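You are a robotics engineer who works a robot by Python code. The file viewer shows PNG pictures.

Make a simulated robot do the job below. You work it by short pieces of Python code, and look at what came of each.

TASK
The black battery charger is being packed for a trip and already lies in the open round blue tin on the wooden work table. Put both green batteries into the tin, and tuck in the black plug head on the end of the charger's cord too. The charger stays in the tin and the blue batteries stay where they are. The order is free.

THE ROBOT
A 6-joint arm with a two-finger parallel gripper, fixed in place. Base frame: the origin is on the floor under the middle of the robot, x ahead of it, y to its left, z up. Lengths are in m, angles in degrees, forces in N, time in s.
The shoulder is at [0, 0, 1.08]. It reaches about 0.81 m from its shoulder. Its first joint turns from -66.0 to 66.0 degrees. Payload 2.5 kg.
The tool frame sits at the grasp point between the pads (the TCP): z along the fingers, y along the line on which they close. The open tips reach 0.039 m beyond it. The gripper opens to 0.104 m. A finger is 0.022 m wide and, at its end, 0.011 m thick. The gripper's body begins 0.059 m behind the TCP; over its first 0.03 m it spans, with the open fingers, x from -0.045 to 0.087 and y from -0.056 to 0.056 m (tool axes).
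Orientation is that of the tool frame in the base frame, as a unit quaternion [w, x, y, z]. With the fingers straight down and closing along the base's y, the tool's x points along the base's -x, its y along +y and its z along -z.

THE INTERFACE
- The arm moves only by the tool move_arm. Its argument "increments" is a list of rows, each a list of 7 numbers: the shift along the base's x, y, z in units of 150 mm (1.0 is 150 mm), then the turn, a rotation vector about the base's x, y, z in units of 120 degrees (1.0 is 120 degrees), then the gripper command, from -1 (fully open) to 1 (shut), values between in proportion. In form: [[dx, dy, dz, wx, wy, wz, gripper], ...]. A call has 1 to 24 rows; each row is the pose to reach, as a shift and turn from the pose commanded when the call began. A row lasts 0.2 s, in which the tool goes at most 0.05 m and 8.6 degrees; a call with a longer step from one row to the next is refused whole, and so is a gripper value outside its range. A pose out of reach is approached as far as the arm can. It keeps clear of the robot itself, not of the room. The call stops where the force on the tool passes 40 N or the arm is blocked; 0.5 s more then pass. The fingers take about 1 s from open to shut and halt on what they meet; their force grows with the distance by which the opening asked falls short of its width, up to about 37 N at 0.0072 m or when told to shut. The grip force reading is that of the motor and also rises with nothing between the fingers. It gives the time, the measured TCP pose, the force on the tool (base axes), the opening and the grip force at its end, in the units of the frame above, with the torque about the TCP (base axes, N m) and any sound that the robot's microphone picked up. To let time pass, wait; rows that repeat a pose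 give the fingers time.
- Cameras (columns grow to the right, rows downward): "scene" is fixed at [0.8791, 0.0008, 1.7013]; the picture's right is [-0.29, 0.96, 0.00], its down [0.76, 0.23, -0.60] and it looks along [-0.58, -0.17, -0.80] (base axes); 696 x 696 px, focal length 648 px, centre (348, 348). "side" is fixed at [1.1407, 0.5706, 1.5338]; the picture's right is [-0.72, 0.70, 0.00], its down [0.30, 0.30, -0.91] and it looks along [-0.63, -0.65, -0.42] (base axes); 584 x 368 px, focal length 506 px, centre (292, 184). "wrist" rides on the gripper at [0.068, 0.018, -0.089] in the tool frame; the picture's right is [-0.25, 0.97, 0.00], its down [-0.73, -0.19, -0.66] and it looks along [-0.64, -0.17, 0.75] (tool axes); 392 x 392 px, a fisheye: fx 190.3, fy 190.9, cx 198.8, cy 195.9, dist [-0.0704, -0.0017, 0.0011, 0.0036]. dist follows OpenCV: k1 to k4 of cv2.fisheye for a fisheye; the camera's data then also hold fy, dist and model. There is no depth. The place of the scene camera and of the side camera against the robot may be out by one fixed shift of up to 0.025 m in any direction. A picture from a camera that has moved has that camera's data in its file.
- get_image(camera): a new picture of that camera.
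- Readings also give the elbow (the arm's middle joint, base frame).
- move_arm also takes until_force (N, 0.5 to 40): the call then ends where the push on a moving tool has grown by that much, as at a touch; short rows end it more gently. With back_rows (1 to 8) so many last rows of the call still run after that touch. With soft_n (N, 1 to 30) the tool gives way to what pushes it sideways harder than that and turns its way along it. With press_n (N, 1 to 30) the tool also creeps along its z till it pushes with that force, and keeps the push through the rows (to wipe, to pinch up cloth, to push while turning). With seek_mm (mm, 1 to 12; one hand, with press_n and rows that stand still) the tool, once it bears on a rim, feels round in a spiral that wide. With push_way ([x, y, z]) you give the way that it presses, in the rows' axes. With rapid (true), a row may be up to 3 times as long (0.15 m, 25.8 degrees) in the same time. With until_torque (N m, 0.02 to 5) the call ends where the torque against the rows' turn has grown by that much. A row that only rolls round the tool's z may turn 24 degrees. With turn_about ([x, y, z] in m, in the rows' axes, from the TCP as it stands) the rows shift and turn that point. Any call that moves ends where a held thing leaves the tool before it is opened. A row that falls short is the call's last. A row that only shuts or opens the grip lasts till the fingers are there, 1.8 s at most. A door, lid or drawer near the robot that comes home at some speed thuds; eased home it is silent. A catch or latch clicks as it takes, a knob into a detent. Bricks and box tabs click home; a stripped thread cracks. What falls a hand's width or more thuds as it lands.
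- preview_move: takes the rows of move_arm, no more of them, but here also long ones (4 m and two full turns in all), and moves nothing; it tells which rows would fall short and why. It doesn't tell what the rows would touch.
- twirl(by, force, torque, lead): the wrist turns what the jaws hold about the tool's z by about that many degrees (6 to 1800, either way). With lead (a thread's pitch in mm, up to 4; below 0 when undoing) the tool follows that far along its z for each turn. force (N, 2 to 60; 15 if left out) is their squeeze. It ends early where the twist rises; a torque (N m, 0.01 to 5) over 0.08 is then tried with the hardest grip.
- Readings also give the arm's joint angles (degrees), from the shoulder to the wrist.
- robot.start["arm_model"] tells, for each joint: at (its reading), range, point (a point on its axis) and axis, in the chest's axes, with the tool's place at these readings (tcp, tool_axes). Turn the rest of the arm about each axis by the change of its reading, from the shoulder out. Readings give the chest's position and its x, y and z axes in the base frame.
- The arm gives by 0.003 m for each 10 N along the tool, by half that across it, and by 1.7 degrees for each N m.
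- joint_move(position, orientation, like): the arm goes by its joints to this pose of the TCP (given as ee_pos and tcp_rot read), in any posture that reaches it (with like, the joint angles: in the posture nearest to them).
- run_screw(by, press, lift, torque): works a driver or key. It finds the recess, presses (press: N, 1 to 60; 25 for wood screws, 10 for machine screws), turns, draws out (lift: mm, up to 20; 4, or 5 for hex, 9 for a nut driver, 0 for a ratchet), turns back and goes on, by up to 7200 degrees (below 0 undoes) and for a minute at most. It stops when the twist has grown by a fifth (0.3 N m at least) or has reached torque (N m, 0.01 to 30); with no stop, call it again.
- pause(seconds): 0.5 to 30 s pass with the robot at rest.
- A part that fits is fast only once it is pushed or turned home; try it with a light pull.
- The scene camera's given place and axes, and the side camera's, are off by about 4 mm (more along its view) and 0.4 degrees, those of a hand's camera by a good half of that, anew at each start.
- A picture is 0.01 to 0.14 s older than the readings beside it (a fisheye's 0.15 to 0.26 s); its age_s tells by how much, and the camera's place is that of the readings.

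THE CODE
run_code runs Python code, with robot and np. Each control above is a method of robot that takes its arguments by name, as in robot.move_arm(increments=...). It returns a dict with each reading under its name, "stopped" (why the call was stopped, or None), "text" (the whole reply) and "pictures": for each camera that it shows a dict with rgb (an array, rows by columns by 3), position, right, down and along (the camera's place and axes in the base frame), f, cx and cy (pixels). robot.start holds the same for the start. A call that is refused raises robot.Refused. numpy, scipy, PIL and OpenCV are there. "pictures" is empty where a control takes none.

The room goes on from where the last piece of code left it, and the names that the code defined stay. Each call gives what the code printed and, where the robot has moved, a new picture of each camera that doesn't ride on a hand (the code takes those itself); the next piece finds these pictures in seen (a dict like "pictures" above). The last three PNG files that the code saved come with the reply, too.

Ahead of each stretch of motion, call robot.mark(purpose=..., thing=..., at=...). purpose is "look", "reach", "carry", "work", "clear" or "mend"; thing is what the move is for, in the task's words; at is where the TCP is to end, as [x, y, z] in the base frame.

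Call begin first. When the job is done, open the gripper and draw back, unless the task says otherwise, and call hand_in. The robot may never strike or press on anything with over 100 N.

Request:
begin()

```text
The code runs in /workdir/runs/start0.
clock: 0.0
ee_pos: [0.3705, 0.0169, 1.208]
tcp_rot: [-0.001, 0.0, 1.0, 0.0]
force: [0.4, 0.1, -0.2]
moment: [-0.02, 0.02, 0.02]
opening: 0.1041
gripper_force: 0.0
joint angles: [-2.7, 12.7, 0.0, 78.5, -34.3, 107.7, -31.7]
elbow: [0.0978, 0.0064, 1.3981]
chest position: [0.0008, -0.0009, 1.0797]
chest axes: [[1.0, 0.0002, 0.0], [-0.0002, 1.0, 0.0], [0.0, 0.0, 1.0]]
at 0 s; pictures: scene, side
```

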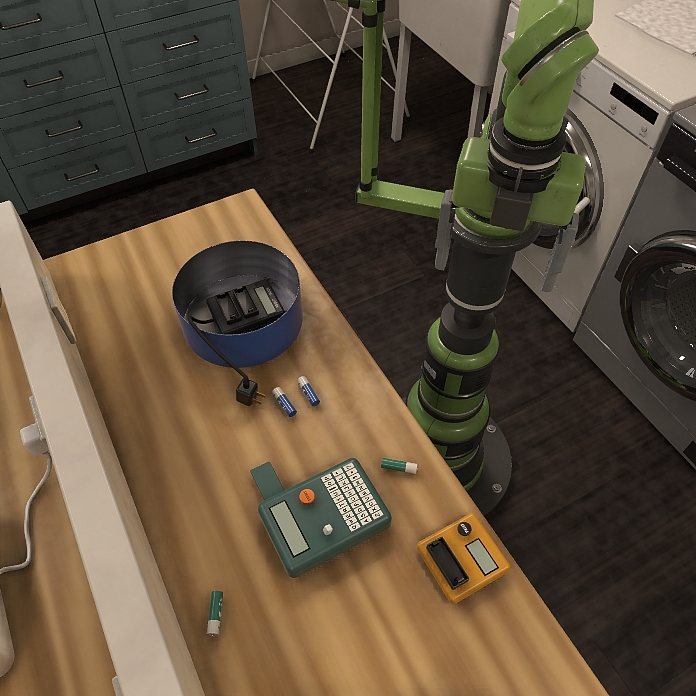

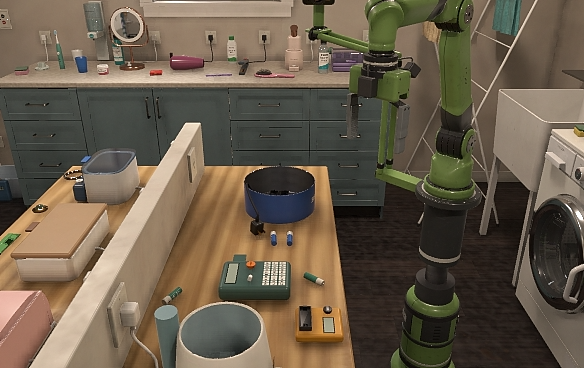

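```python
from PIL import Image
import cv2
print(robot.start.keys())
for k,v in robot.start.items():
    if k not in ('pictures',): print(k, v)
P=robot.start['pictures']
for c in P:
    print(c,{k:v for k,v in P[c].items() if k!='rgb'})
def crop(pic,box,s,name):
    im=Image.fromarray(pic['rgb']).crop(box)
    im=im.resize((im.width*s,im.height*s),Image.BICUBIC); im.save(name)
crop(P['scene'],(150,220,350,440),5,'a.png')
crop(P['side'],(150,150,360,350),5,'b.png')
w=robot.get_image(camera='wrist')
print(w.keys())
W=w['pictures']['wrist']
print({k:v for k,v in W.items() if k!='rgb'})
crop(W,(0,0,392,392),2,'c.png')
```

```text
dict_keys(['stopped', 'text', 'clock', 'ee_pos', 'tcp_rot', 'force', 'moment', 'opening', 'gripper_force', 'joint angles', 'elbow', 'chest position', 'chest axes', 'pictures', 'arm_model'])
stopped None
text clock: 0.0
ee_pos: [0.3705, 0.0169, 1.208]
tcp_rot: [-0.001, 0.0, 1.0, 0.0]
force: [0.4, 0.1, -0.2]
moment: [-0.02, 0.02, 0.02]
opening: 0.1041
gripper_force: 0.0
joint angles: [-2.7, 12.7, 0.0, 78.5, -34.3, 107.7, -31.7]
elbow: [0.0978, 0.0064, 1.3981]
chest position: [0.0008, -0.0009, 1.0797]
chest axes: [[1.0, 0.0002, 0.0], [-0.0002, 1.0, 0.0], [0.0, 0.0, 1.0]]
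clock 0.0
ee_pos [0.3705, 0.0169, 1.208]
tcp_rot [-0.001, 0.0, 1.0, 0.0]
force [0.4, 0.1, -0.2]
moment [-0.02, 0.02, 0.02]
opening 0.1041
gripper_force 0.0
joint angles [-2.7, 12.7, 0.0, 78.5, -34.3, 107.7, -31.7]
elbow [0.0978, 0.0064, 1.3981]
chest position [0.0008, -0.0009, 1.0797]
chest axes [[1.0, 0.0002, 0.0], [-0.0002, 1.0, 0.0], [0.0, 0.0, 1.0]]
arm_model {'at': [-2.67, 12.73, 0.0, 78.54, -34.33, 107.67, -31.66], 'range': [[-64.0, 64.0], [-84.0, 118.0], [0.0, 0.0], [2.0, 147.0], [-164.0, 164.0], [-164.0, 164.0], [-172.0, 172.0]], 'point': [[0.0, 0.0, -0.115], [0.0, 0.0, 0.0], [0.0218, 0.001, 0.0966], [0.0993, 0.0046, 0.3159], [0.1862, 0.0087, 0.3413], [0.3695, 0.0172, 0.3373], [0.3696, 0.0173, 0.2733]], 'axis': [[0.0, 0.0, -1.0], [-0.0465, 0.9989, 0.0], [0.0, 0.0, 0.0], [-0.0465, 0.9989, 0.0], [0.9987, 0.0465, -0.0221], [0.4555, 0.7371, -0.4992], [0.0004, 0.001, -1.0]], 'slides': [False, False, False, False, False, False, False], 'tcp': [0.3696, 0.0174, 0.1288], 'tool_axes': [[-1.0, 0.001, -0.0004], [0.001, 1.0, 0.001], [0.0004, 0.001, -1.0]]}
scene {'position': array([8.7910e-01, 8.0000e-04, 1.7013e+00]), 'right': array([-0.2862,  0.9582,  0.    ]), 'down': array([ 0.7633,  0.228 , -0.6044]), 'along': array([-0.5792, -0.173 , -0.7967]), 'f': 648.2, 'cx': 348.0, 'cy': 348.0, 'age_s': 0.078}
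wrist {'position': array([0.3027, 0.0352, 1.2971]), 'right': array([2.539e-01, 9.672e-01, 9.000e-04]), 'down': array([ 0.728 , -0.1918,  0.6581]), 'along': array([ 0.6368, -0.1664, -0.7529]), 'f': 190.3, 'cx': 198.8, 'cy': 195.9, 'fy': 190.9, 'dist': array([-0.0704, -0.0017,  0.0011,  0.0036]), 'model': 'fisheye', 'age_s': 0.192}
side {'position': array([1.1407, 0.5706, 1.5338]), 'right': array([-0.7158,  0.6983,  0.    ]), 'down': array([ 0.296 ,  0.3034, -0.9057]), 'along': array([-0.6325, -0.6483, -0.4239]), 'f': 505.5, 'cx': 292.0, 'cy': 184.0, 'age_s': 0.122}
dict_keys(['stopped', 'text', 'taken', 'pictures'])
{'position': array([0.3027, 0.0352, 1.2971]), 'right': array([2.539e-01, 9.672e-01, 9.000e-04]), 'down': array([ 0.728 , -0.1918,  0.6581]), 'along': array([ 0.6368, -0.1664, -0.7529]), 'f': 190.3, 'cx': 198.8, 'cy': 195.9, 'fy': 190.9, 'dist': array([-0.0704, -0.0017,  0.0011,  0.0036]), 'model': 'fisheye', 'age_s': 0.192}
at 0 s; pictures: a.png, b.png, c.png
```

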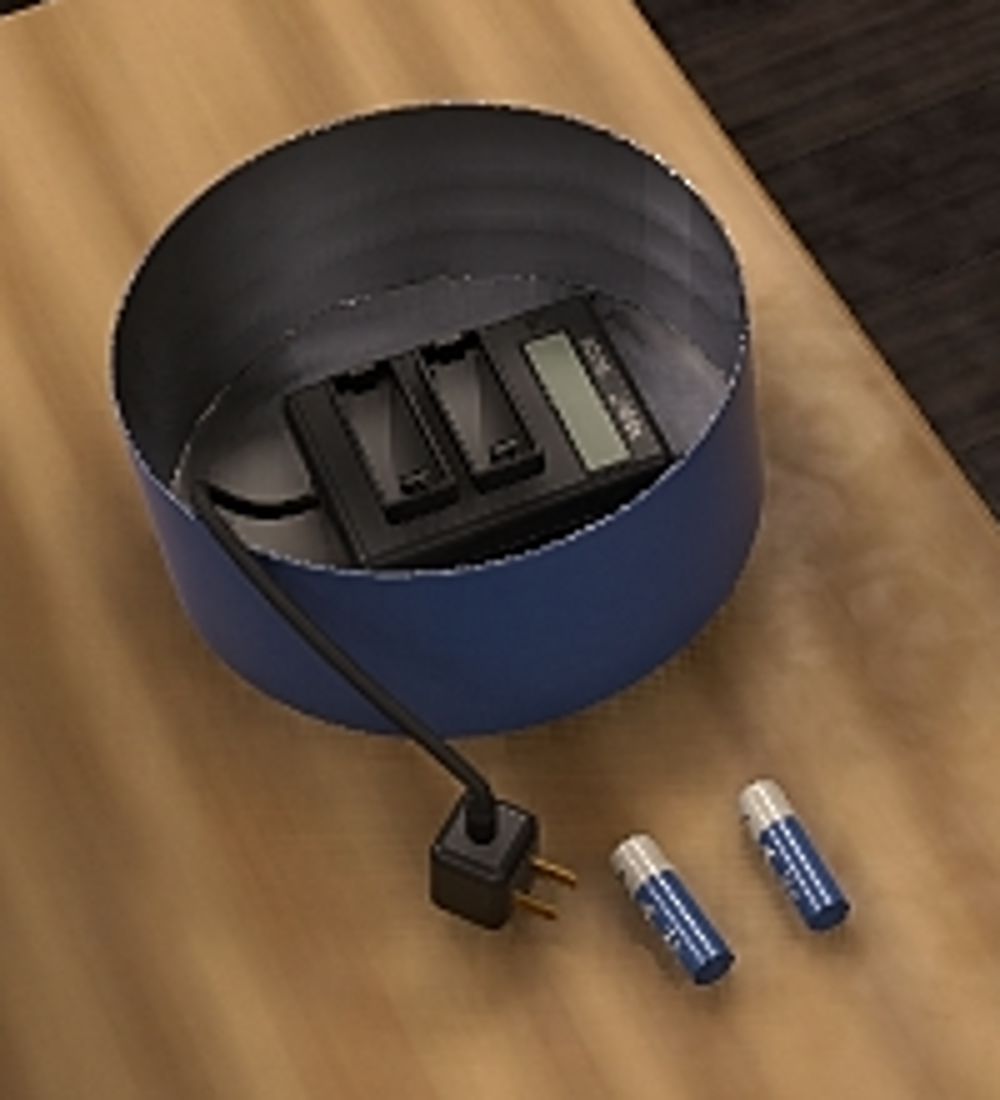

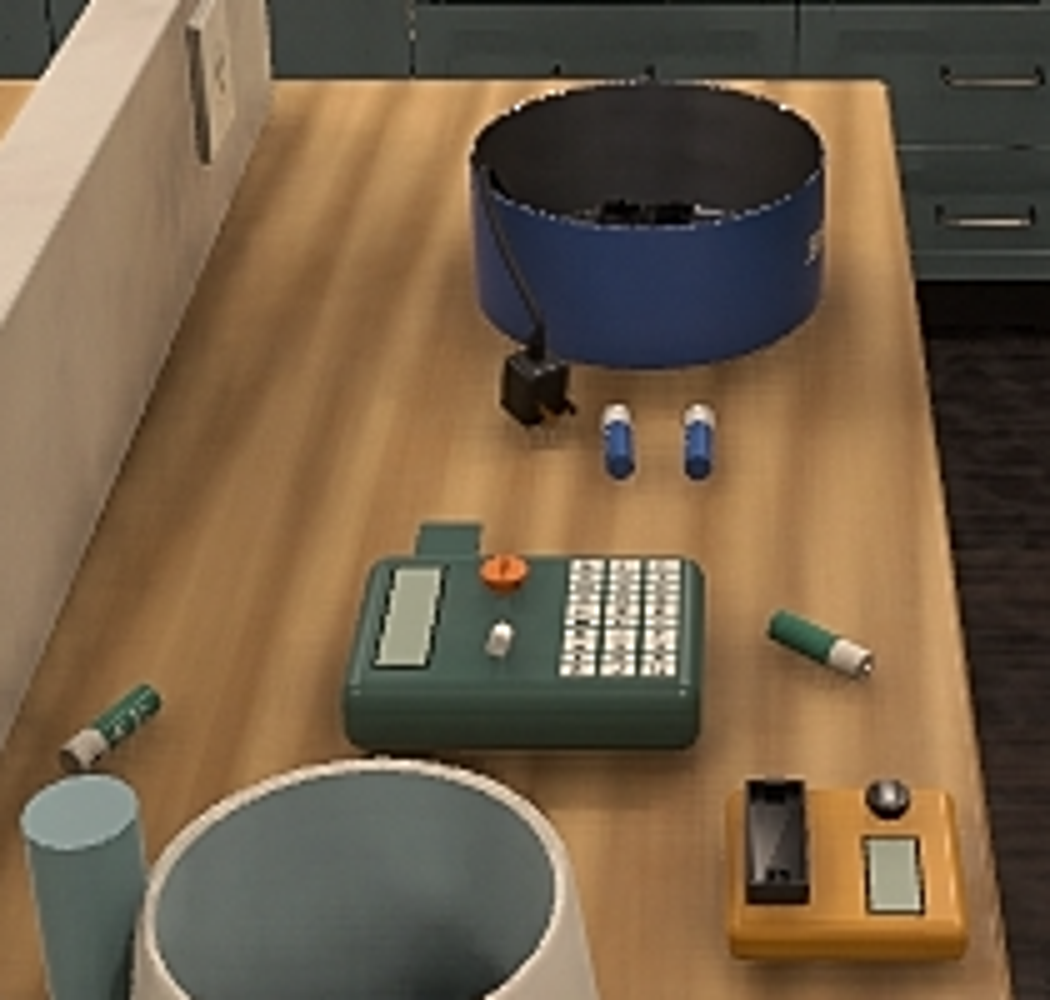

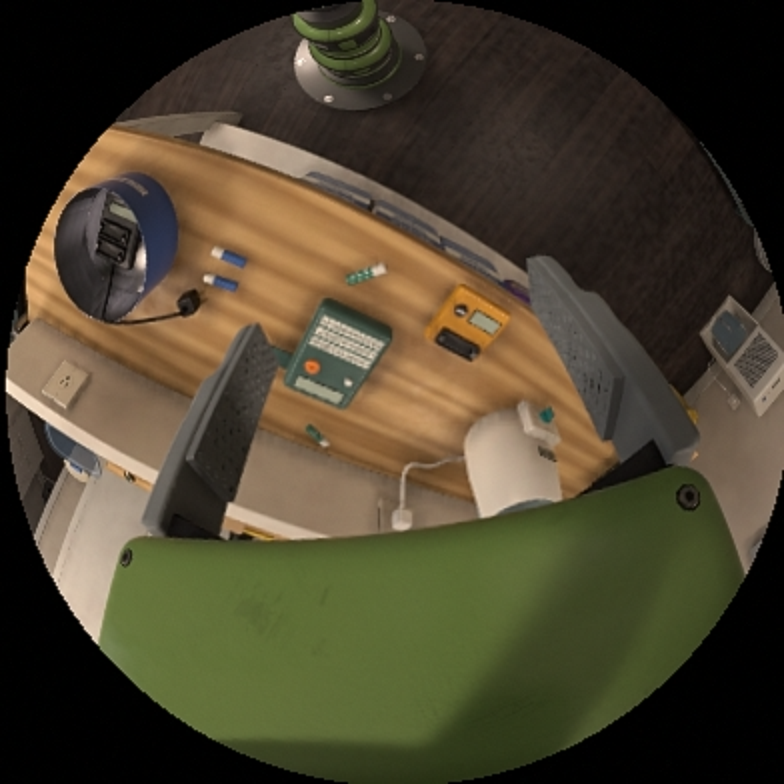

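```python
from PIL import ImageDraw
def gcrop(pic,box,s,name,step=10,gamma=1.0,pts=None):
    a=pic['rgb']
    if gamma!=1: a=(255*(a/255.)**gamma).astype(np.uint8)
    im=Image.fromarray(a).crop(box)
    im=im.resize((im.width*s,im.height*s),Image.BICUBIC)
    d=ImageDraw.Draw(im)
    for x in range((box[0]//step+1)*step,box[2],step):
        X=(x-box[0])*s; d.line([(X,0),(X,8)],fill=(255,255,0)); d.text((X+2,8),str(x),fill=(255,255,0))
        for y in range((box[1]//step+1)*step,box[3],step):
            Y=(y-box[1])*s; d.point([(X,Y),(X+1,Y),(X,Y+1),(X-1,Y),(X,Y-1)],fill=(0,255,255))
    for y in range((box[1]//step+1)*step,box[3],step):
        Y=(y-box[1])*s; d.line([(0,Y),(8,Y)],fill=(255,255,0)); d.text((10,Y-4),str(y),fill=(255,255,0))
    if pts is not None:
        for p in pts:
            X=(p[0]-box[0])*s;Y=(p[1]-box[1])*s
            d.ellipse([X-2,Y-2,X+2,Y+2],fill=(255,0,0))
    im.save(name)
gcrop(P['scene'],(190,430,530,660),4,'a.png')
gcrop(W,(20,70,150,190),8,'b.png')
gcrop(W,(130,120,270,240),8,'c.png')
```

```text
at 0 s; pictures: a.png, b.png, c.png
```

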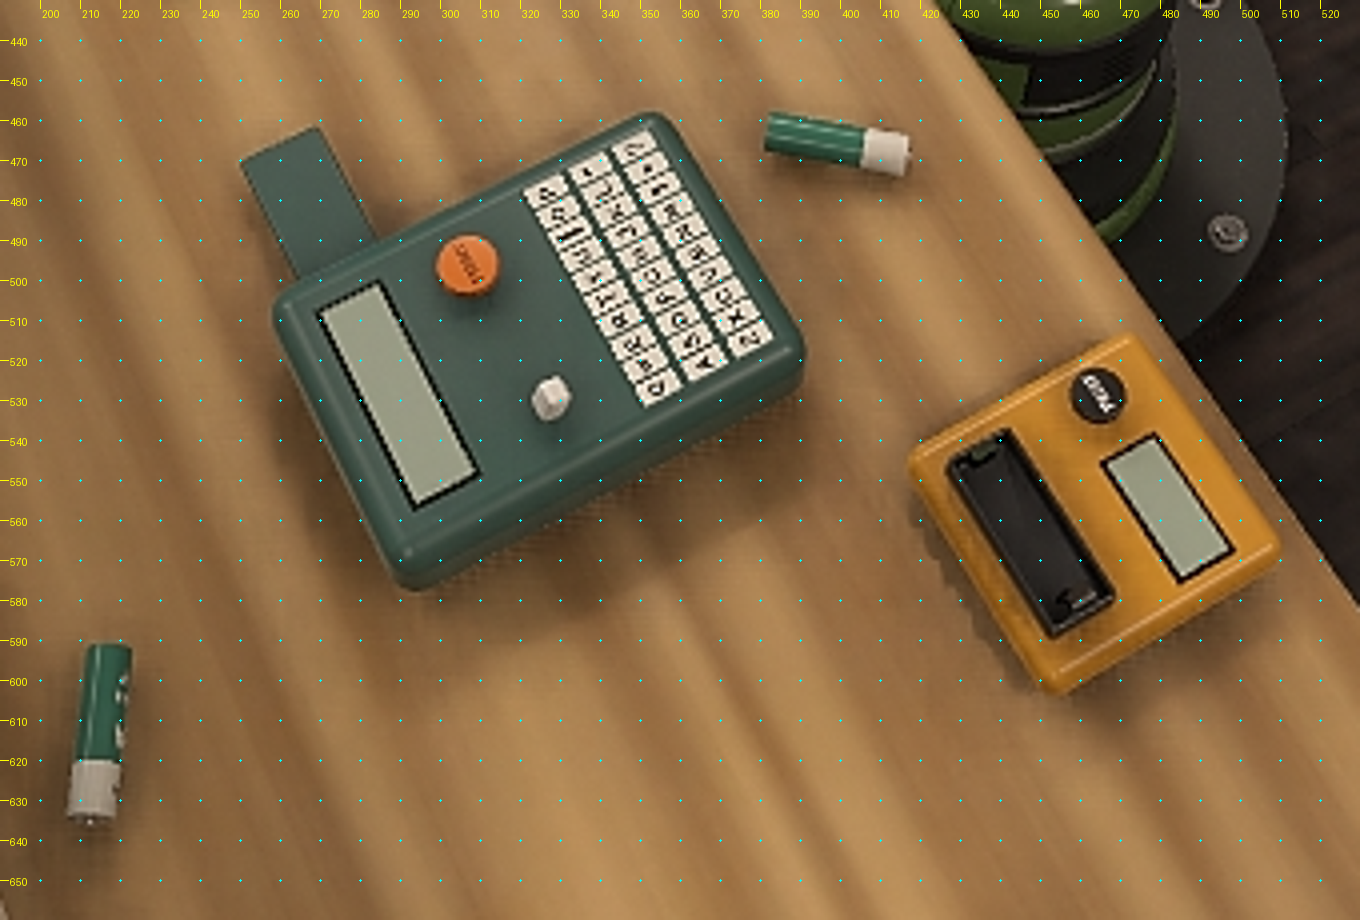

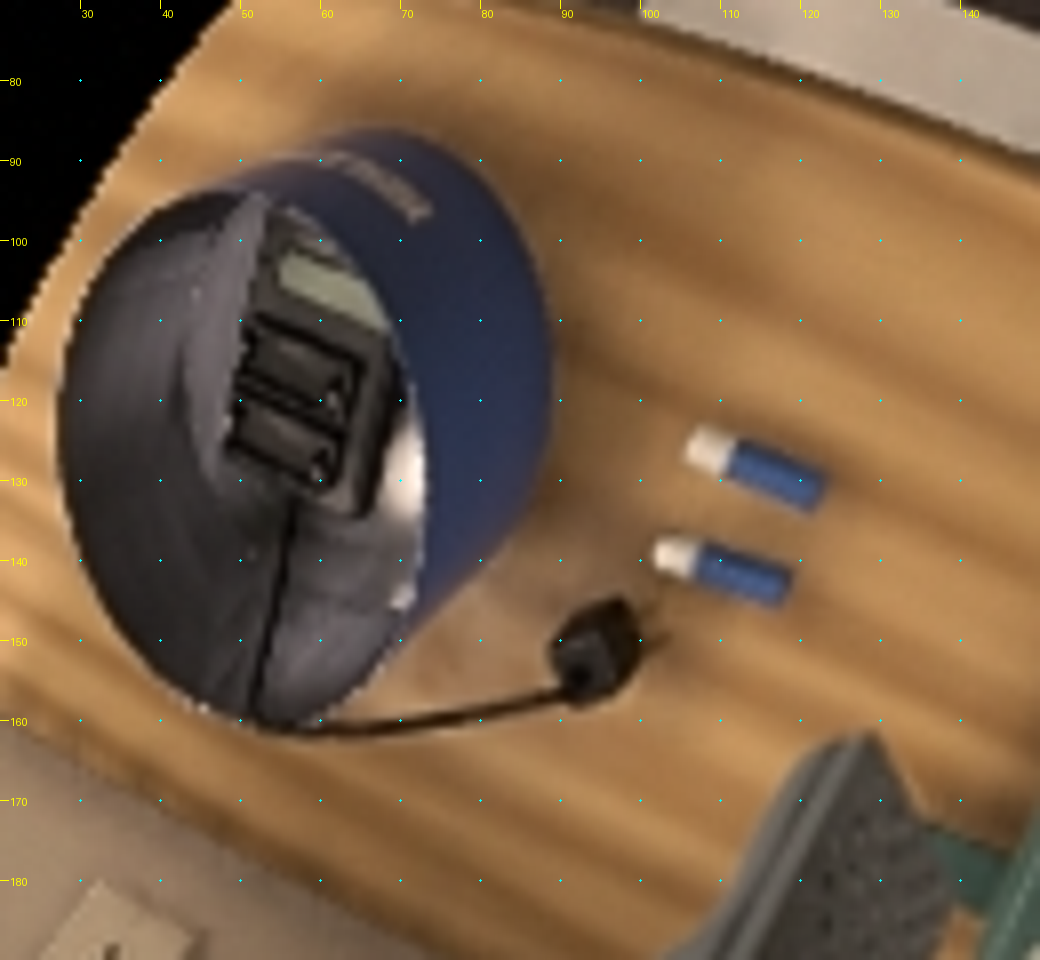

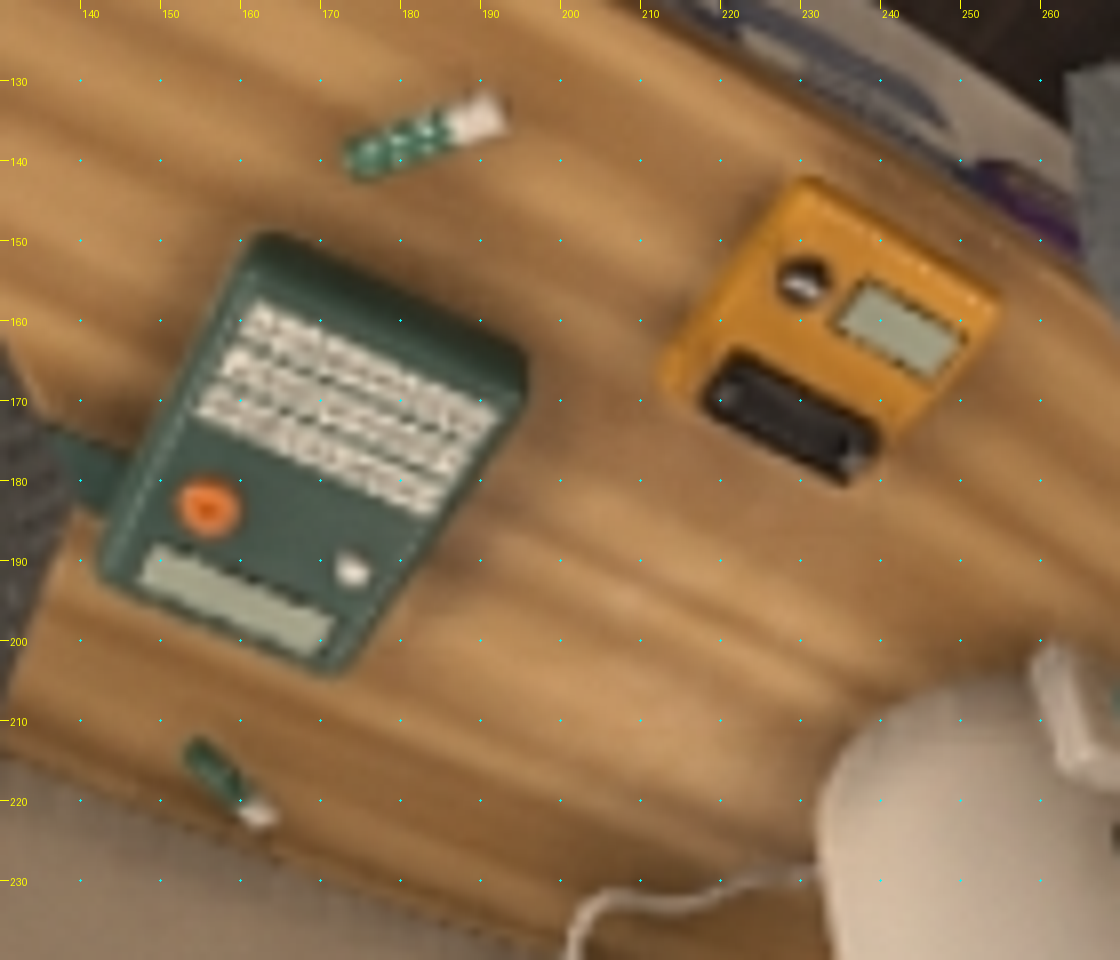

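```python
from scipy.optimize import least_squares
from scipy.spatial.transform import Rotation as Rot
def axes(c):
    M=np.array([c['right'],c['down'],c['along']],float)
    U,_,Vt=np.linalg.svd(M); return U@Vt
def proj(c,X):
    X=np.atleast_2d(X); q=(X-c['position'])@axes(c).T
    if c.get('model')=='fisheye':
        r=np.hypot(q[:,0],q[:,1]); th=np.arctan2(r,q[:,2]); k=c['dist']
        td=th*(1+k[0]*th**2+k[1]*th**4+k[2]*th**6+k[3]*th**8)
        return np.c_[c['cx']+c['f']*td*q[:,0]/r, c['cy']+c['fy']*td*q[:,1]/r]
    return np.c_[c['cx']+c['f']*q[:,0]/q[:,2], c['cy']+c['f']*q[:,1]/q[:,2]]
def ray(c,uv):
    if c.get('model')=='fisheye':
        x=(uv[0]-c['cx'])/c['f'];y=(uv[1]-c['cy'])/c['fy'];td=np.hypot(x,y);th=td;k=c['dist']
        for i in range(30): th=td/(1+k[0]*th**2+k[1]*th**4+k[2]*th**6+k[3]*th**8)
        d=np.array([np.sin(th)*x/td,np.sin(th)*y/td,np.cos(th)])
    else:
        d=np.array([(uv[0]-c['cx'])/c['f'],(uv[1]-c['cy'])/c['f'],1]);d/=np.linalg.norm(d)
    return d@axes(c)
def onz(c,uv,z):
    d=ray(c,uv);return c['position']+d*(z-c['position'][2])/d[2]
def tri(obs):
    A=np.zeros((3,3));b=np.zeros(3)
    for c,uv in obs:
        d=ray(c,uv);M=np.eye(3)-np.outer(d,d);A+=M;b+=M@c['position']
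    X=np.linalg.solve(A,b)
    return X,[np.round(proj(c,X)[0]-uv,1) for c,uv in obs]
np.set_printoptions(precision=4,suppress=True,linewidth=150)
S0,D0,W0=P['scene'],P['side'],W
L={ # scene, side, wrist
'orange':((307,495.8),(150+504/5,150+570/5),(156,183.6)),
'white':((327.7,529),(150+500/5,150+636/5),(174,191.3)),
'test':((464.5,528.6),(150+888/5,150+796/5),(230.4,155.2)),
'lcdT':((481.9,556.8),(150+893/5,150+874/5),(242.4,161.2)),
'lcdG':((289.6,528.5),(150+409/5,150+616/5),(159.5,195)),
'g1':((399.2,465.7),(150+820/5,150+644/5),(183,137.5)),
'g2':((214.9,613),(150+111/5,150+727/5),(158.6,218)),
'b1':((150+673/5,220+908/5),(150+619/5,150+441/5),(110.3,141.2)),
'b2':((150+795/5,220+855/5),(150+699/5,150+441/5),(114.5,128.6)),
}
for k,(a,b,c) in L.items():
    print(k,tri([(S0,a),(D0,b)]),tri([(S0,a),(W0,c)]))
def adj(c,dp,dr):
    c2=dict(c);c2['position']=c['position']+dp;R=Rot.from_rotvec(dr).as_matrix()
    for k in('right','down','along'):c2[k]=R@c[k]
    return c2
names=list(L)
def cams(p): return adj(S0,p[0:3]+p[3:6],p[6:9]),adj(D0,p[0:3]+p[9:12],p[12:15]),adj(W0,p[15:18],p[18:21])
sig=np.r_[[.012]*3,[.003]*3,[.005]*3,[.003]*3,[.005]*3,[.0015]*3,[.003]*3]
def res(p):
    cs=cams(p);r=[p[:21]/sig]
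    X=p[21:].reshape(-1,3)
    for j,c in enumerate(cs): r.append(((proj(c,X)-np.array([L[n][j] for n in names]))/0.4).ravel())
    return np.concatenate(r)
p0=np.r_[np.zeros(21),np.ravel([tri([(S0,L[n][0]),(D0,L[n][1])])[0] for n in names])]
o=least_squares(res,p0,x_scale=0.01);print(o.cost,o.x[:21].reshape(-1,3))
sd=np.sqrt(np.diag(np.linalg.inv(o.jac.T@o.jac)))
for n,X,s in zip(names,o.x[21:].reshape(-1,3),sd[21:].reshape(-1,3)):print(n,X,s)
gcrop(S0,(420,130,600,310),6,'a.png')
gcrop(D0,(330,40,430,160),8,'b.png')
```

```text
orange (array([ 0.5538, -0.1551,  0.907 ]), [array([-2. ,  2.2]), array([ 1.6, -0.7])]) (array([ 0.5556, -0.1481,  0.9171]), [array([2.2, 1.6]), array([-1.3,  0.3])])
white (array([ 0.59  , -0.1148,  0.9105]), [array([-1.9,  2.1]), array([ 1.6, -0.6])]) (array([ 0.5905, -0.1095,  0.9191]), [array([1.8, 1.1]), array([-1. ,  0.2])])
test (array([0.5319, 0.0516, 0.891 ]), [array([-1.9,  2.2]), array([ 1.7, -0.9])]) (array([0.5324, 0.0531, 0.9008]), [array([0.2, 0.1]), array([-0.1,  0. ])])
lcdT (array([0.5601, 0.0798, 0.8863]), [array([-1.9,  2.3]), array([ 1.8, -0.9])]) (array([0.5598, 0.0808, 0.8946]), [array([-0., -0.]), array([ 0., -0.])])
lcdG (array([ 0.6003, -0.1631,  0.9014]), [array([-2.2,  2.3]), array([ 1.7, -0.6])]) (array([ 0.6002, -0.1571,  0.909 ]), [array([1.9, 1.3]), array([-1. ,  0.2])])
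g1 (array([ 0.4606, -0.052 ,  0.8745]), [array([-1.9,  2.1]), array([ 1.6, -0.8])]) (array([ 0.4646, -0.0471,  0.8891]), [array([1.5, 0.7]), array([-0.9,  0.2])])
g2 (array([ 0.7166, -0.2198,  0.8732]), [array([-1.8,  2. ]), array([ 1.4, -0.4])]) (array([ 0.716 , -0.2142,  0.8797]), [array([1.8, 1.4]), array([-0.8,  0.2])])
b1 (array([ 0.4052, -0.2435,  0.8718]), [array([-1.9,  2. ]), array([ 1.5, -0.7])]) (array([ 0.4128, -0.2324,  0.8869]), [array([2.6, 2.6]), array([-2. ,  0.4])])
b2 (array([ 0.3775, -0.2141,  0.873 ]), [array([-1.9,  2.1]), array([ 1.5, -0.8])]) (array([ 0.3853, -0.2038,  0.8885]), [array([2.4, 2.3]), array([-1.9,  0.4])])
3.282252322142715 [[ 0.003   0.0007 -0.0111]
 [ 0.0005 -0.0006 -0.0015]
 [ 0.0011 -0.0044 -0.0013]
 [-0.0003  0.0007  0.0008]
 [-0.0032  0.0031 -0.0012]
 [-0.     -0.      0.0002]
 [ 0.0002  0.0002  0.0005]]
orange [ 0.5627 -0.1495  0.9063] [0.003  0.0027 0.0042]
white [ 0.5981 -0.1102  0.9091] [0.0032 0.0025 0.0041]
test [0.54   0.0542 0.888 ] [0.0029 0.0021 0.0042]
lcdT [0.5677 0.082  0.8828] [0.0031 0.0021 0.0042]
lcdG [ 0.6078 -0.158   0.8998] [0.0033 0.0027 0.0043]
g1 [ 0.4706 -0.0478  0.8735] [0.0025 0.0023 0.0045]
g2 [ 0.7231 -0.2141  0.8725] [0.0041 0.003  0.0045]
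b1 [ 0.4174 -0.2355  0.8733] [0.0023 0.0034 0.0049]
b2 [ 0.3895 -0.2068  0.8737] [0.0022 0.0032 0.0049]
at 0 s; pictures: a.png, b.png
```

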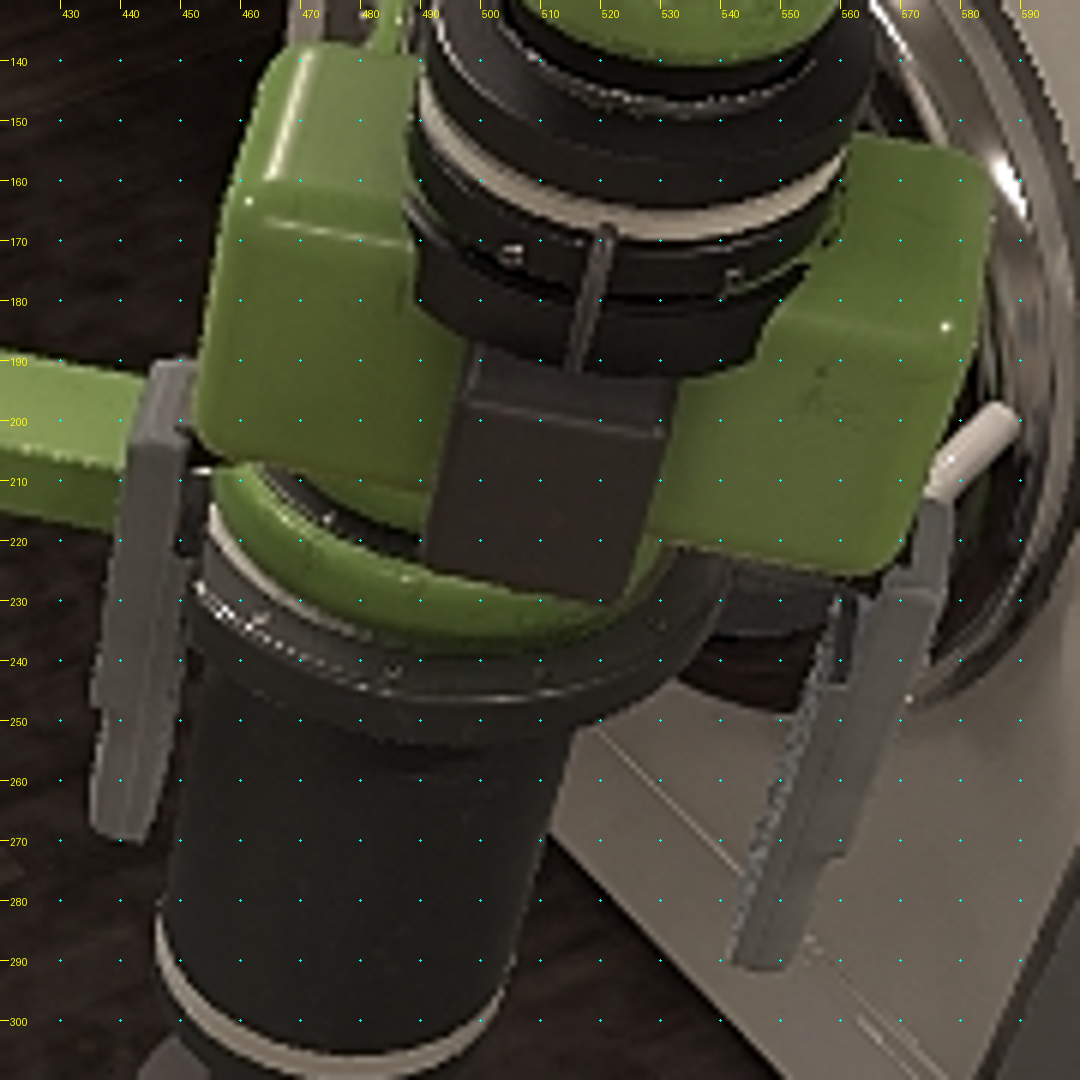

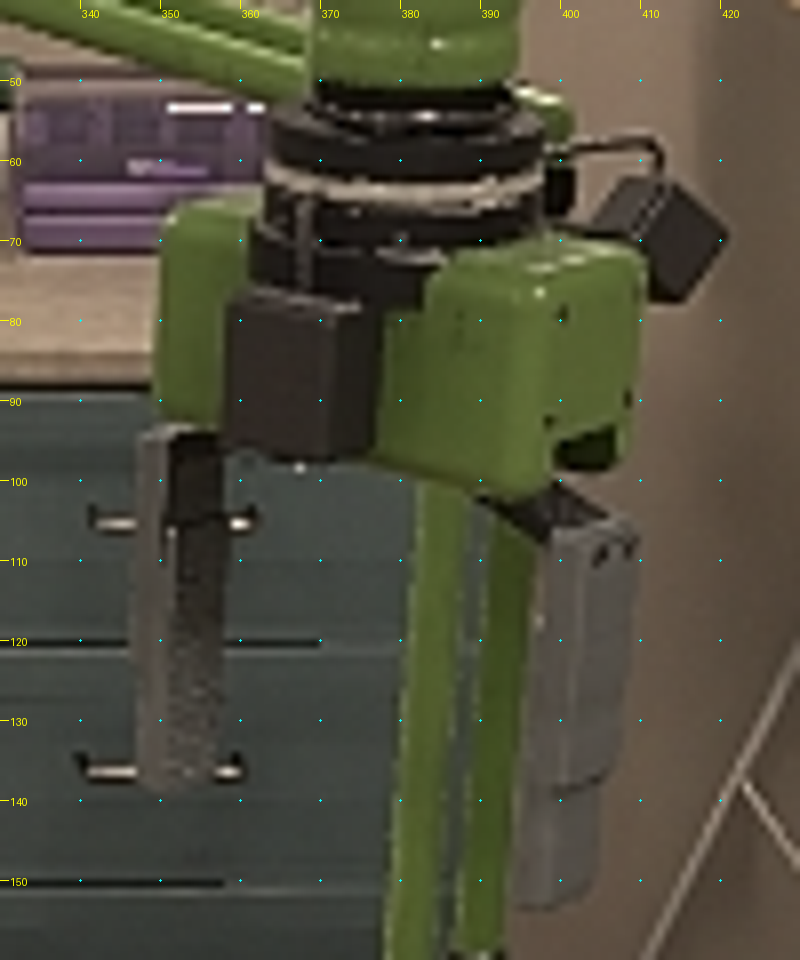

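```python
K=[(0,np.array([.3815,.0169-.0565,1.169]),(439.7,269.5)),(0,np.array([.3815,.0169+.0565,1.169]),(546.3,291.5)),
   (1,np.array([.3705,.0169-.0565,1.169]),(352.2,137.5)),(1,np.array([.3705,.0169+.0565,1.169]),(398.7,152.3))]
cs=cams(o.x)
for j,X,uv in K: print(proj(cs[j],X)-uv, proj([S0,D0][j],X)-uv)
def res2(p):
    cs=cams(p)
    return np.r_[res(p),np.ravel([(proj(cs[j],X)[0]-uv)/0.8 for j,X,uv in K])]
o=least_squares(res2,o.x,x_scale=0.01);print(o.cost,o.x[:21].reshape(-1,3))
sd=np.sqrt(np.diag(np.linalg.inv(o.jac.T@o.jac)))
for n,X,s in zip(names,o.x[21:].reshape(-1,3),sd[21:].reshape(-1,3)):print(n,X,s)
S,D,Wc=cams(o.x)
for j,X,uv in K: print(proj([S,D][j],X)-uv)
gcrop(S0,(165,230,315,420),6,'a.png',gamma=0.6)
gcrop(D0,(235,155,325,255),10,'b.png',gamma=0.6)
gcrop(S0,(225,365,275,415),18,'c.png',step=5,gamma=0.55)
```

```text
[[3.2241 4.6803]] [[ 1.7581 17.8441]]
[[0.797  4.7261]] [[-1.925  18.0179]]
[[0.7873 3.2391]] [[0.8034 6.1902]]
[[0.4125 2.9518]] [[0.3129 6.304 ]]
8.284934920320335 [[ 0.0036  0.0039 -0.0161]
 [ 0.0008  0.0004 -0.0014]
 [-0.0019 -0.0047 -0.002 ]
 [-0.0006 -0.0002  0.0004]
 [-0.0053  0.0018 -0.0019]
 [ 0.0005  0.0011 -0.0017]
 [ 0.0032  0.0007  0.0012]]
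orange [ 0.5639 -0.1472  0.9024] [0.0016 0.0016 0.0025]
white [ 0.5995 -0.1079  0.9052] [0.0017 0.0014 0.0024]
test [0.5416 0.0564 0.8838] [0.0015 0.0011 0.0024]
lcdT [0.5694 0.0842 0.8787] [0.0016 0.0012 0.0024]
lcdG [ 0.6091 -0.1557  0.896 ] [0.0018 0.0017 0.0026]
g1 [ 0.472  -0.0456  0.8691] [0.0015 0.0013 0.0026]
g2 [ 0.7243 -0.2119  0.869 ] [0.0023 0.0021 0.003 ]
b1 [ 0.4184 -0.2333  0.8692] [0.0017 0.0022 0.0029]
b2 [ 0.3905 -0.2047  0.8695] [0.0017 0.002  0.0029]
[[1.121  0.2952]]
[[-0.8471  0.038 ]]
[[0.1834 0.5837]]
[[-0.1782 -0.0244]]
at 0 s; pictures: a.png, b.png, c.png
```

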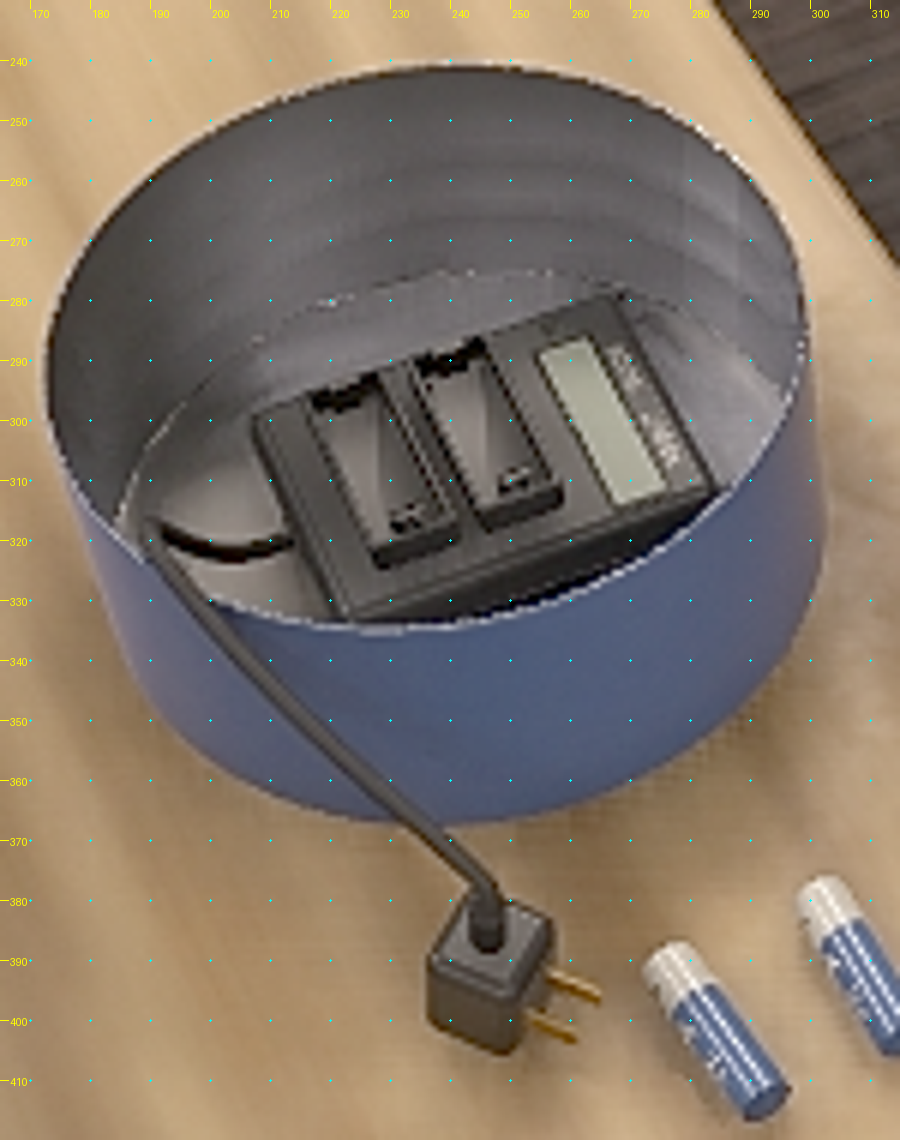

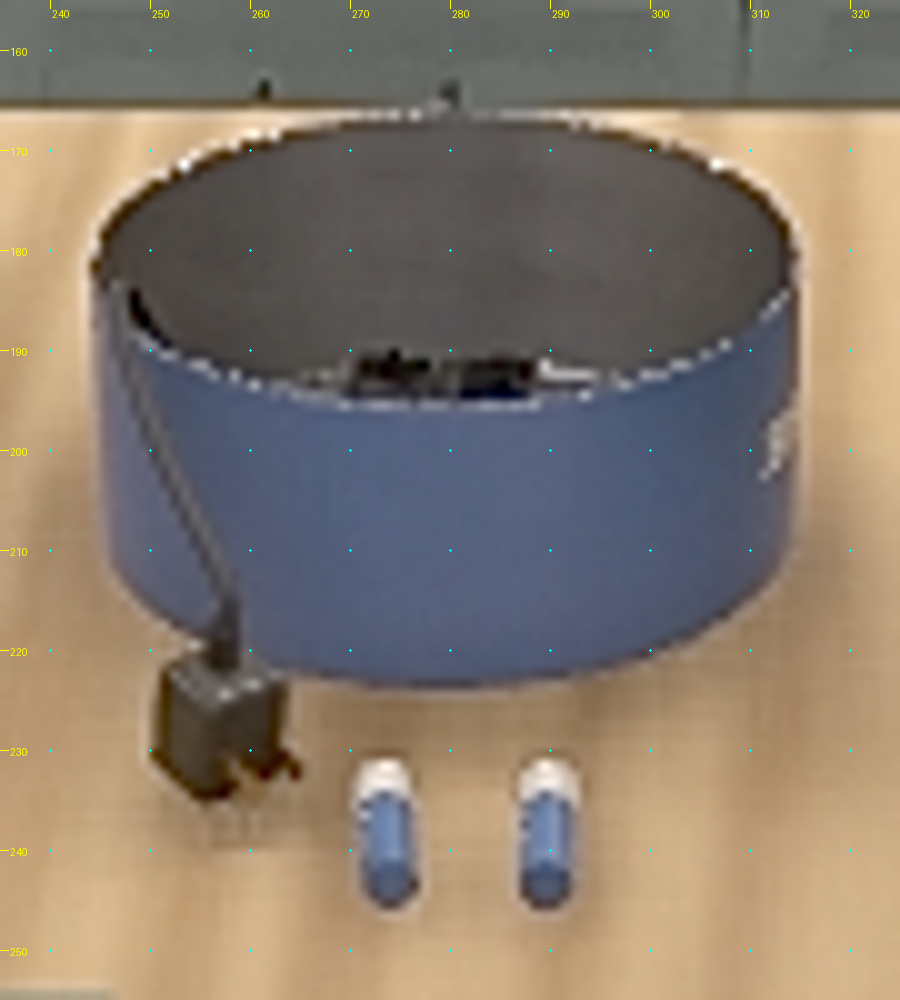

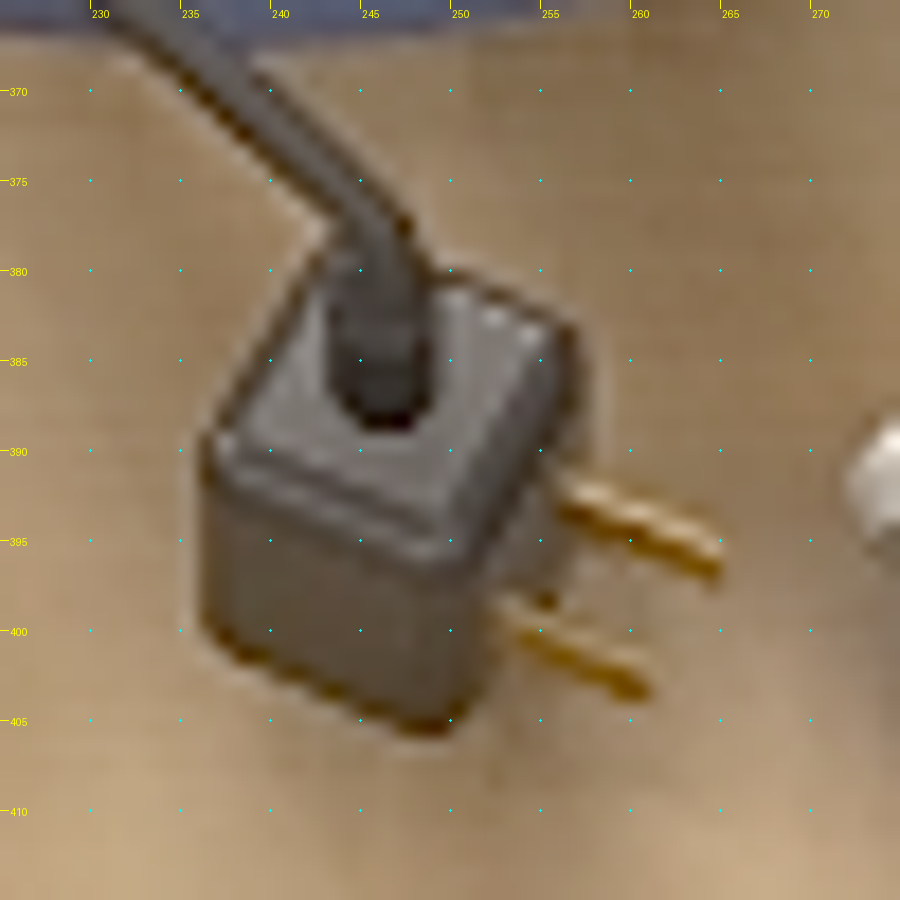

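```python
rimS=[(172.6,292),(180,269.5),(200,251),(220,243.3),(242,240.5),(270,245.5),(290,259.5),(299.6,285),(290,307),(270,323.5),(250,332),(228,335),(200,330),(180,314.5)]
rimD=[(244.4,181),(253.5,171.4),(280,166.3),(306.6,171.3),(314.6,181),(305,190.6),(280,195.5),(260,193.4)]
rimW=[(27.2,123),(35,100),(47,94),(65,104.5),(73,130),(70,149),(57,160.7),(40,155),(30,139)]
t=np.linspace(0,2*np.pi,1500)
def circ(p): return np.c_[p[0]+p[3]*np.cos(t),p[1]+p[3]*np.sin(t),p[2]+0*t]
def rr(p):
    r=[]
    for c,pts in((S,rimS),(D,rimD),(Wc,rimW)):
        q=proj(c,circ(p)).astype(np.float32)
        r+= [cv2.pointPolygonTest(q,(float(u),float(v)),True) for u,v in pts]
    return np.array(r)
f=least_squares(rr,[.35,-.37,.95,.1],diff_step=1e-3);print(f.x,np.round(f.fun,1));tin=f.x
for z in (.858,.862,.866):
    print(z,proj(S,circ([tin[0],tin[1],z,tin[3]]))[:,1].max(),proj(D,circ([tin[0],tin[1],z,tin[3]]))[:,1].max())
print('plug top',tri([(S,(246.2,386.3)),(D,(257.3,221.5))]))
print('relief top',tri([(S,(245.8,378.5)),(D,(257.7,215.5)),(Wc,(90.7,156.3))]))
print('plug ctr',tri([(S,(246.7,391.7)),(D,(256.9,227.2)),(Wc,(94.8,151.6))]))
print('corner',tri([(S,(250,395.5)),(D,(256.7,224.7))]))
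print('prong',tri([(S,(265,396.3)),(D,(264.6,232.3))]),tri([(S,(261,403.2)),(D,(258,234))]))
print('cord rim',tri([(S,(189.5,317.5)),(D,(247,184)),(Wc,(51.5,159.5))]))
for z in (.89,.895,.9):
    print(z,[onz(S,u,z) for u in [(236.3,390.5),(250.5,396),(257.3,383.2),(243.5,377.5)]])
print('chg lcd',tri([(S,(254.7,288)),(Wc,(54.3,105.5))]),tri([(S,(262.7,286)),(Wc,(55.3,101.3))]))
print('chg corner',tri([(S,(222,333)),(Wc,(63.5,134.5))]))
for z in (.89,.895):
    print(z,[onz(S,u,z) for u in [(207,299),(267,278.5),(284,311),(222,334)]])
print('g1',onz(S,(381.7,462.8),.869),onz(S,(417,468.5),.869))
print('g2',onz(S,(217.3,593),.869),onz(S,(212.7,633.5),.869))
print('labelmaker',[onz(S,u,.895) for u in [(258,505),(355,456),(392,515),(291,572)]])
print('wall top',tri([(S,(10,201)),(D,(200,123))]))
gcrop(S0,(0,180,260,696),2,'a.png',step=20)
gcrop(D0,(40,100,300,368),4,'b.png',step=20)
```

```text
[ 0.2841 -0.3546  0.946   0.0972] [ 0.6  0.  -0.7 -0.3 -0.2 -0.2  0.2 -0.4  0.4  0.7  0.  -0.4 -0.8  0.1  0.4  0.2  0.   0.1  0.3  0.1  0.  -0.   0.5  0.2  0.2 -0.3 -0.3 -0.3 -0.1
  0.1  0.6]
0.858 369.5660884646129 225.44735997729327
0.862 368.0845007280236 224.12493043029647
0.866 366.5934654656242 222.79917490509246
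plug top (array([ 0.4249, -0.2876,  0.8972]), [array([ 0.2, -0.2]), array([-0.2,  0.1])])
relief top (array([ 0.423 , -0.286 ,  0.9133]), [array([0.7, 0.6]), array([0.2, 0.4]), array([-0.7,  0.4])])
plug ctr (array([ 0.4249, -0.2892,  0.8804]), [array([0.2, 0.4]), array([ 0. , -0.1]), array([-0.2,  0. ])])
corner (array([ 0.4376, -0.2761,  0.8973]), [array([ 0.5, -0.5]), array([-0.4,  0.2])])
prong (array([ 0.4218, -0.2628,  0.8752]), [array([-0.3,  0.3]), array([ 0.2, -0.1])]) (array([ 0.4391, -0.2641,  0.8781]), [array([-1.6,  1.7]), array([ 1.2, -0.5])])
cord rim (array([ 0.3662, -0.3944,  0.948 ]), [array([-0.1,  0.5]), array([ 0.1, -0.2]), array([-0. , -0.1])])
0.89 [array([ 0.4321, -0.3015,  0.89  ]), array([ 0.4352, -0.2781,  0.89  ]), array([ 0.4115, -0.2768,  0.89  ]), array([ 0.4077, -0.3001,  0.89  ])]
0.895 [array([ 0.435 , -0.2996,  0.895 ]), array([ 0.438 , -0.2763,  0.895 ]), array([ 0.4144, -0.275 ,  0.895 ]), array([ 0.4107, -0.2982,  0.895 ])]
0.9 [array([ 0.4378, -0.2977,  0.9   ]), array([ 0.4408, -0.2745,  0.9   ]), array([ 0.4174, -0.2732,  0.9   ]), array([ 0.4137, -0.2963,  0.9   ])]
chg lcd (array([ 0.2338, -0.3508,  0.8859]), [array([0.2, 0.5]), array([-0.3,  0. ])]) (array([ 0.2252, -0.3403,  0.8858]), [array([0.1, 0.1]), array([-0.1,  0. ])])
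chg corner (array([ 0.3308, -0.3696,  0.8786]), [array([-0.1, -0.2]), array([ 0.1, -0. ])])
0.89 [array([ 0.2806, -0.4154,  0.89  ]), array([ 0.2106, -0.3379,  0.89  ]), array([ 0.2694, -0.2865,  0.89  ]), array([ 0.3408, -0.3633,  0.89  ])]
0.895 [array([ 0.2844, -0.4127,  0.895 ]), array([ 0.2148, -0.3357,  0.895 ]), array([ 0.2732, -0.2846,  0.895 ]), array([ 0.3442, -0.3609,  0.895 ])]
g1 [ 0.4744 -0.07    0.869 ] [ 0.4691 -0.0211  0.869 ]
g2 [ 0.7019 -0.2184  0.869 ] [ 0.7465 -0.205   0.869 ]
labelmaker [array([ 0.5906, -0.2052,  0.895 ]), array([ 0.4879, -0.1049,  0.895 ]), array([ 0.5549, -0.0363,  0.895 ]), array([ 0.6595, -0.1357,  0.895 ])]
wall top (array([ 0.2874, -0.7135,  1.028 ]), [array([-0.2,  0.2]), array([ 0.1, -0. ])])
at 0 s; pictures: a.png, b.png
```

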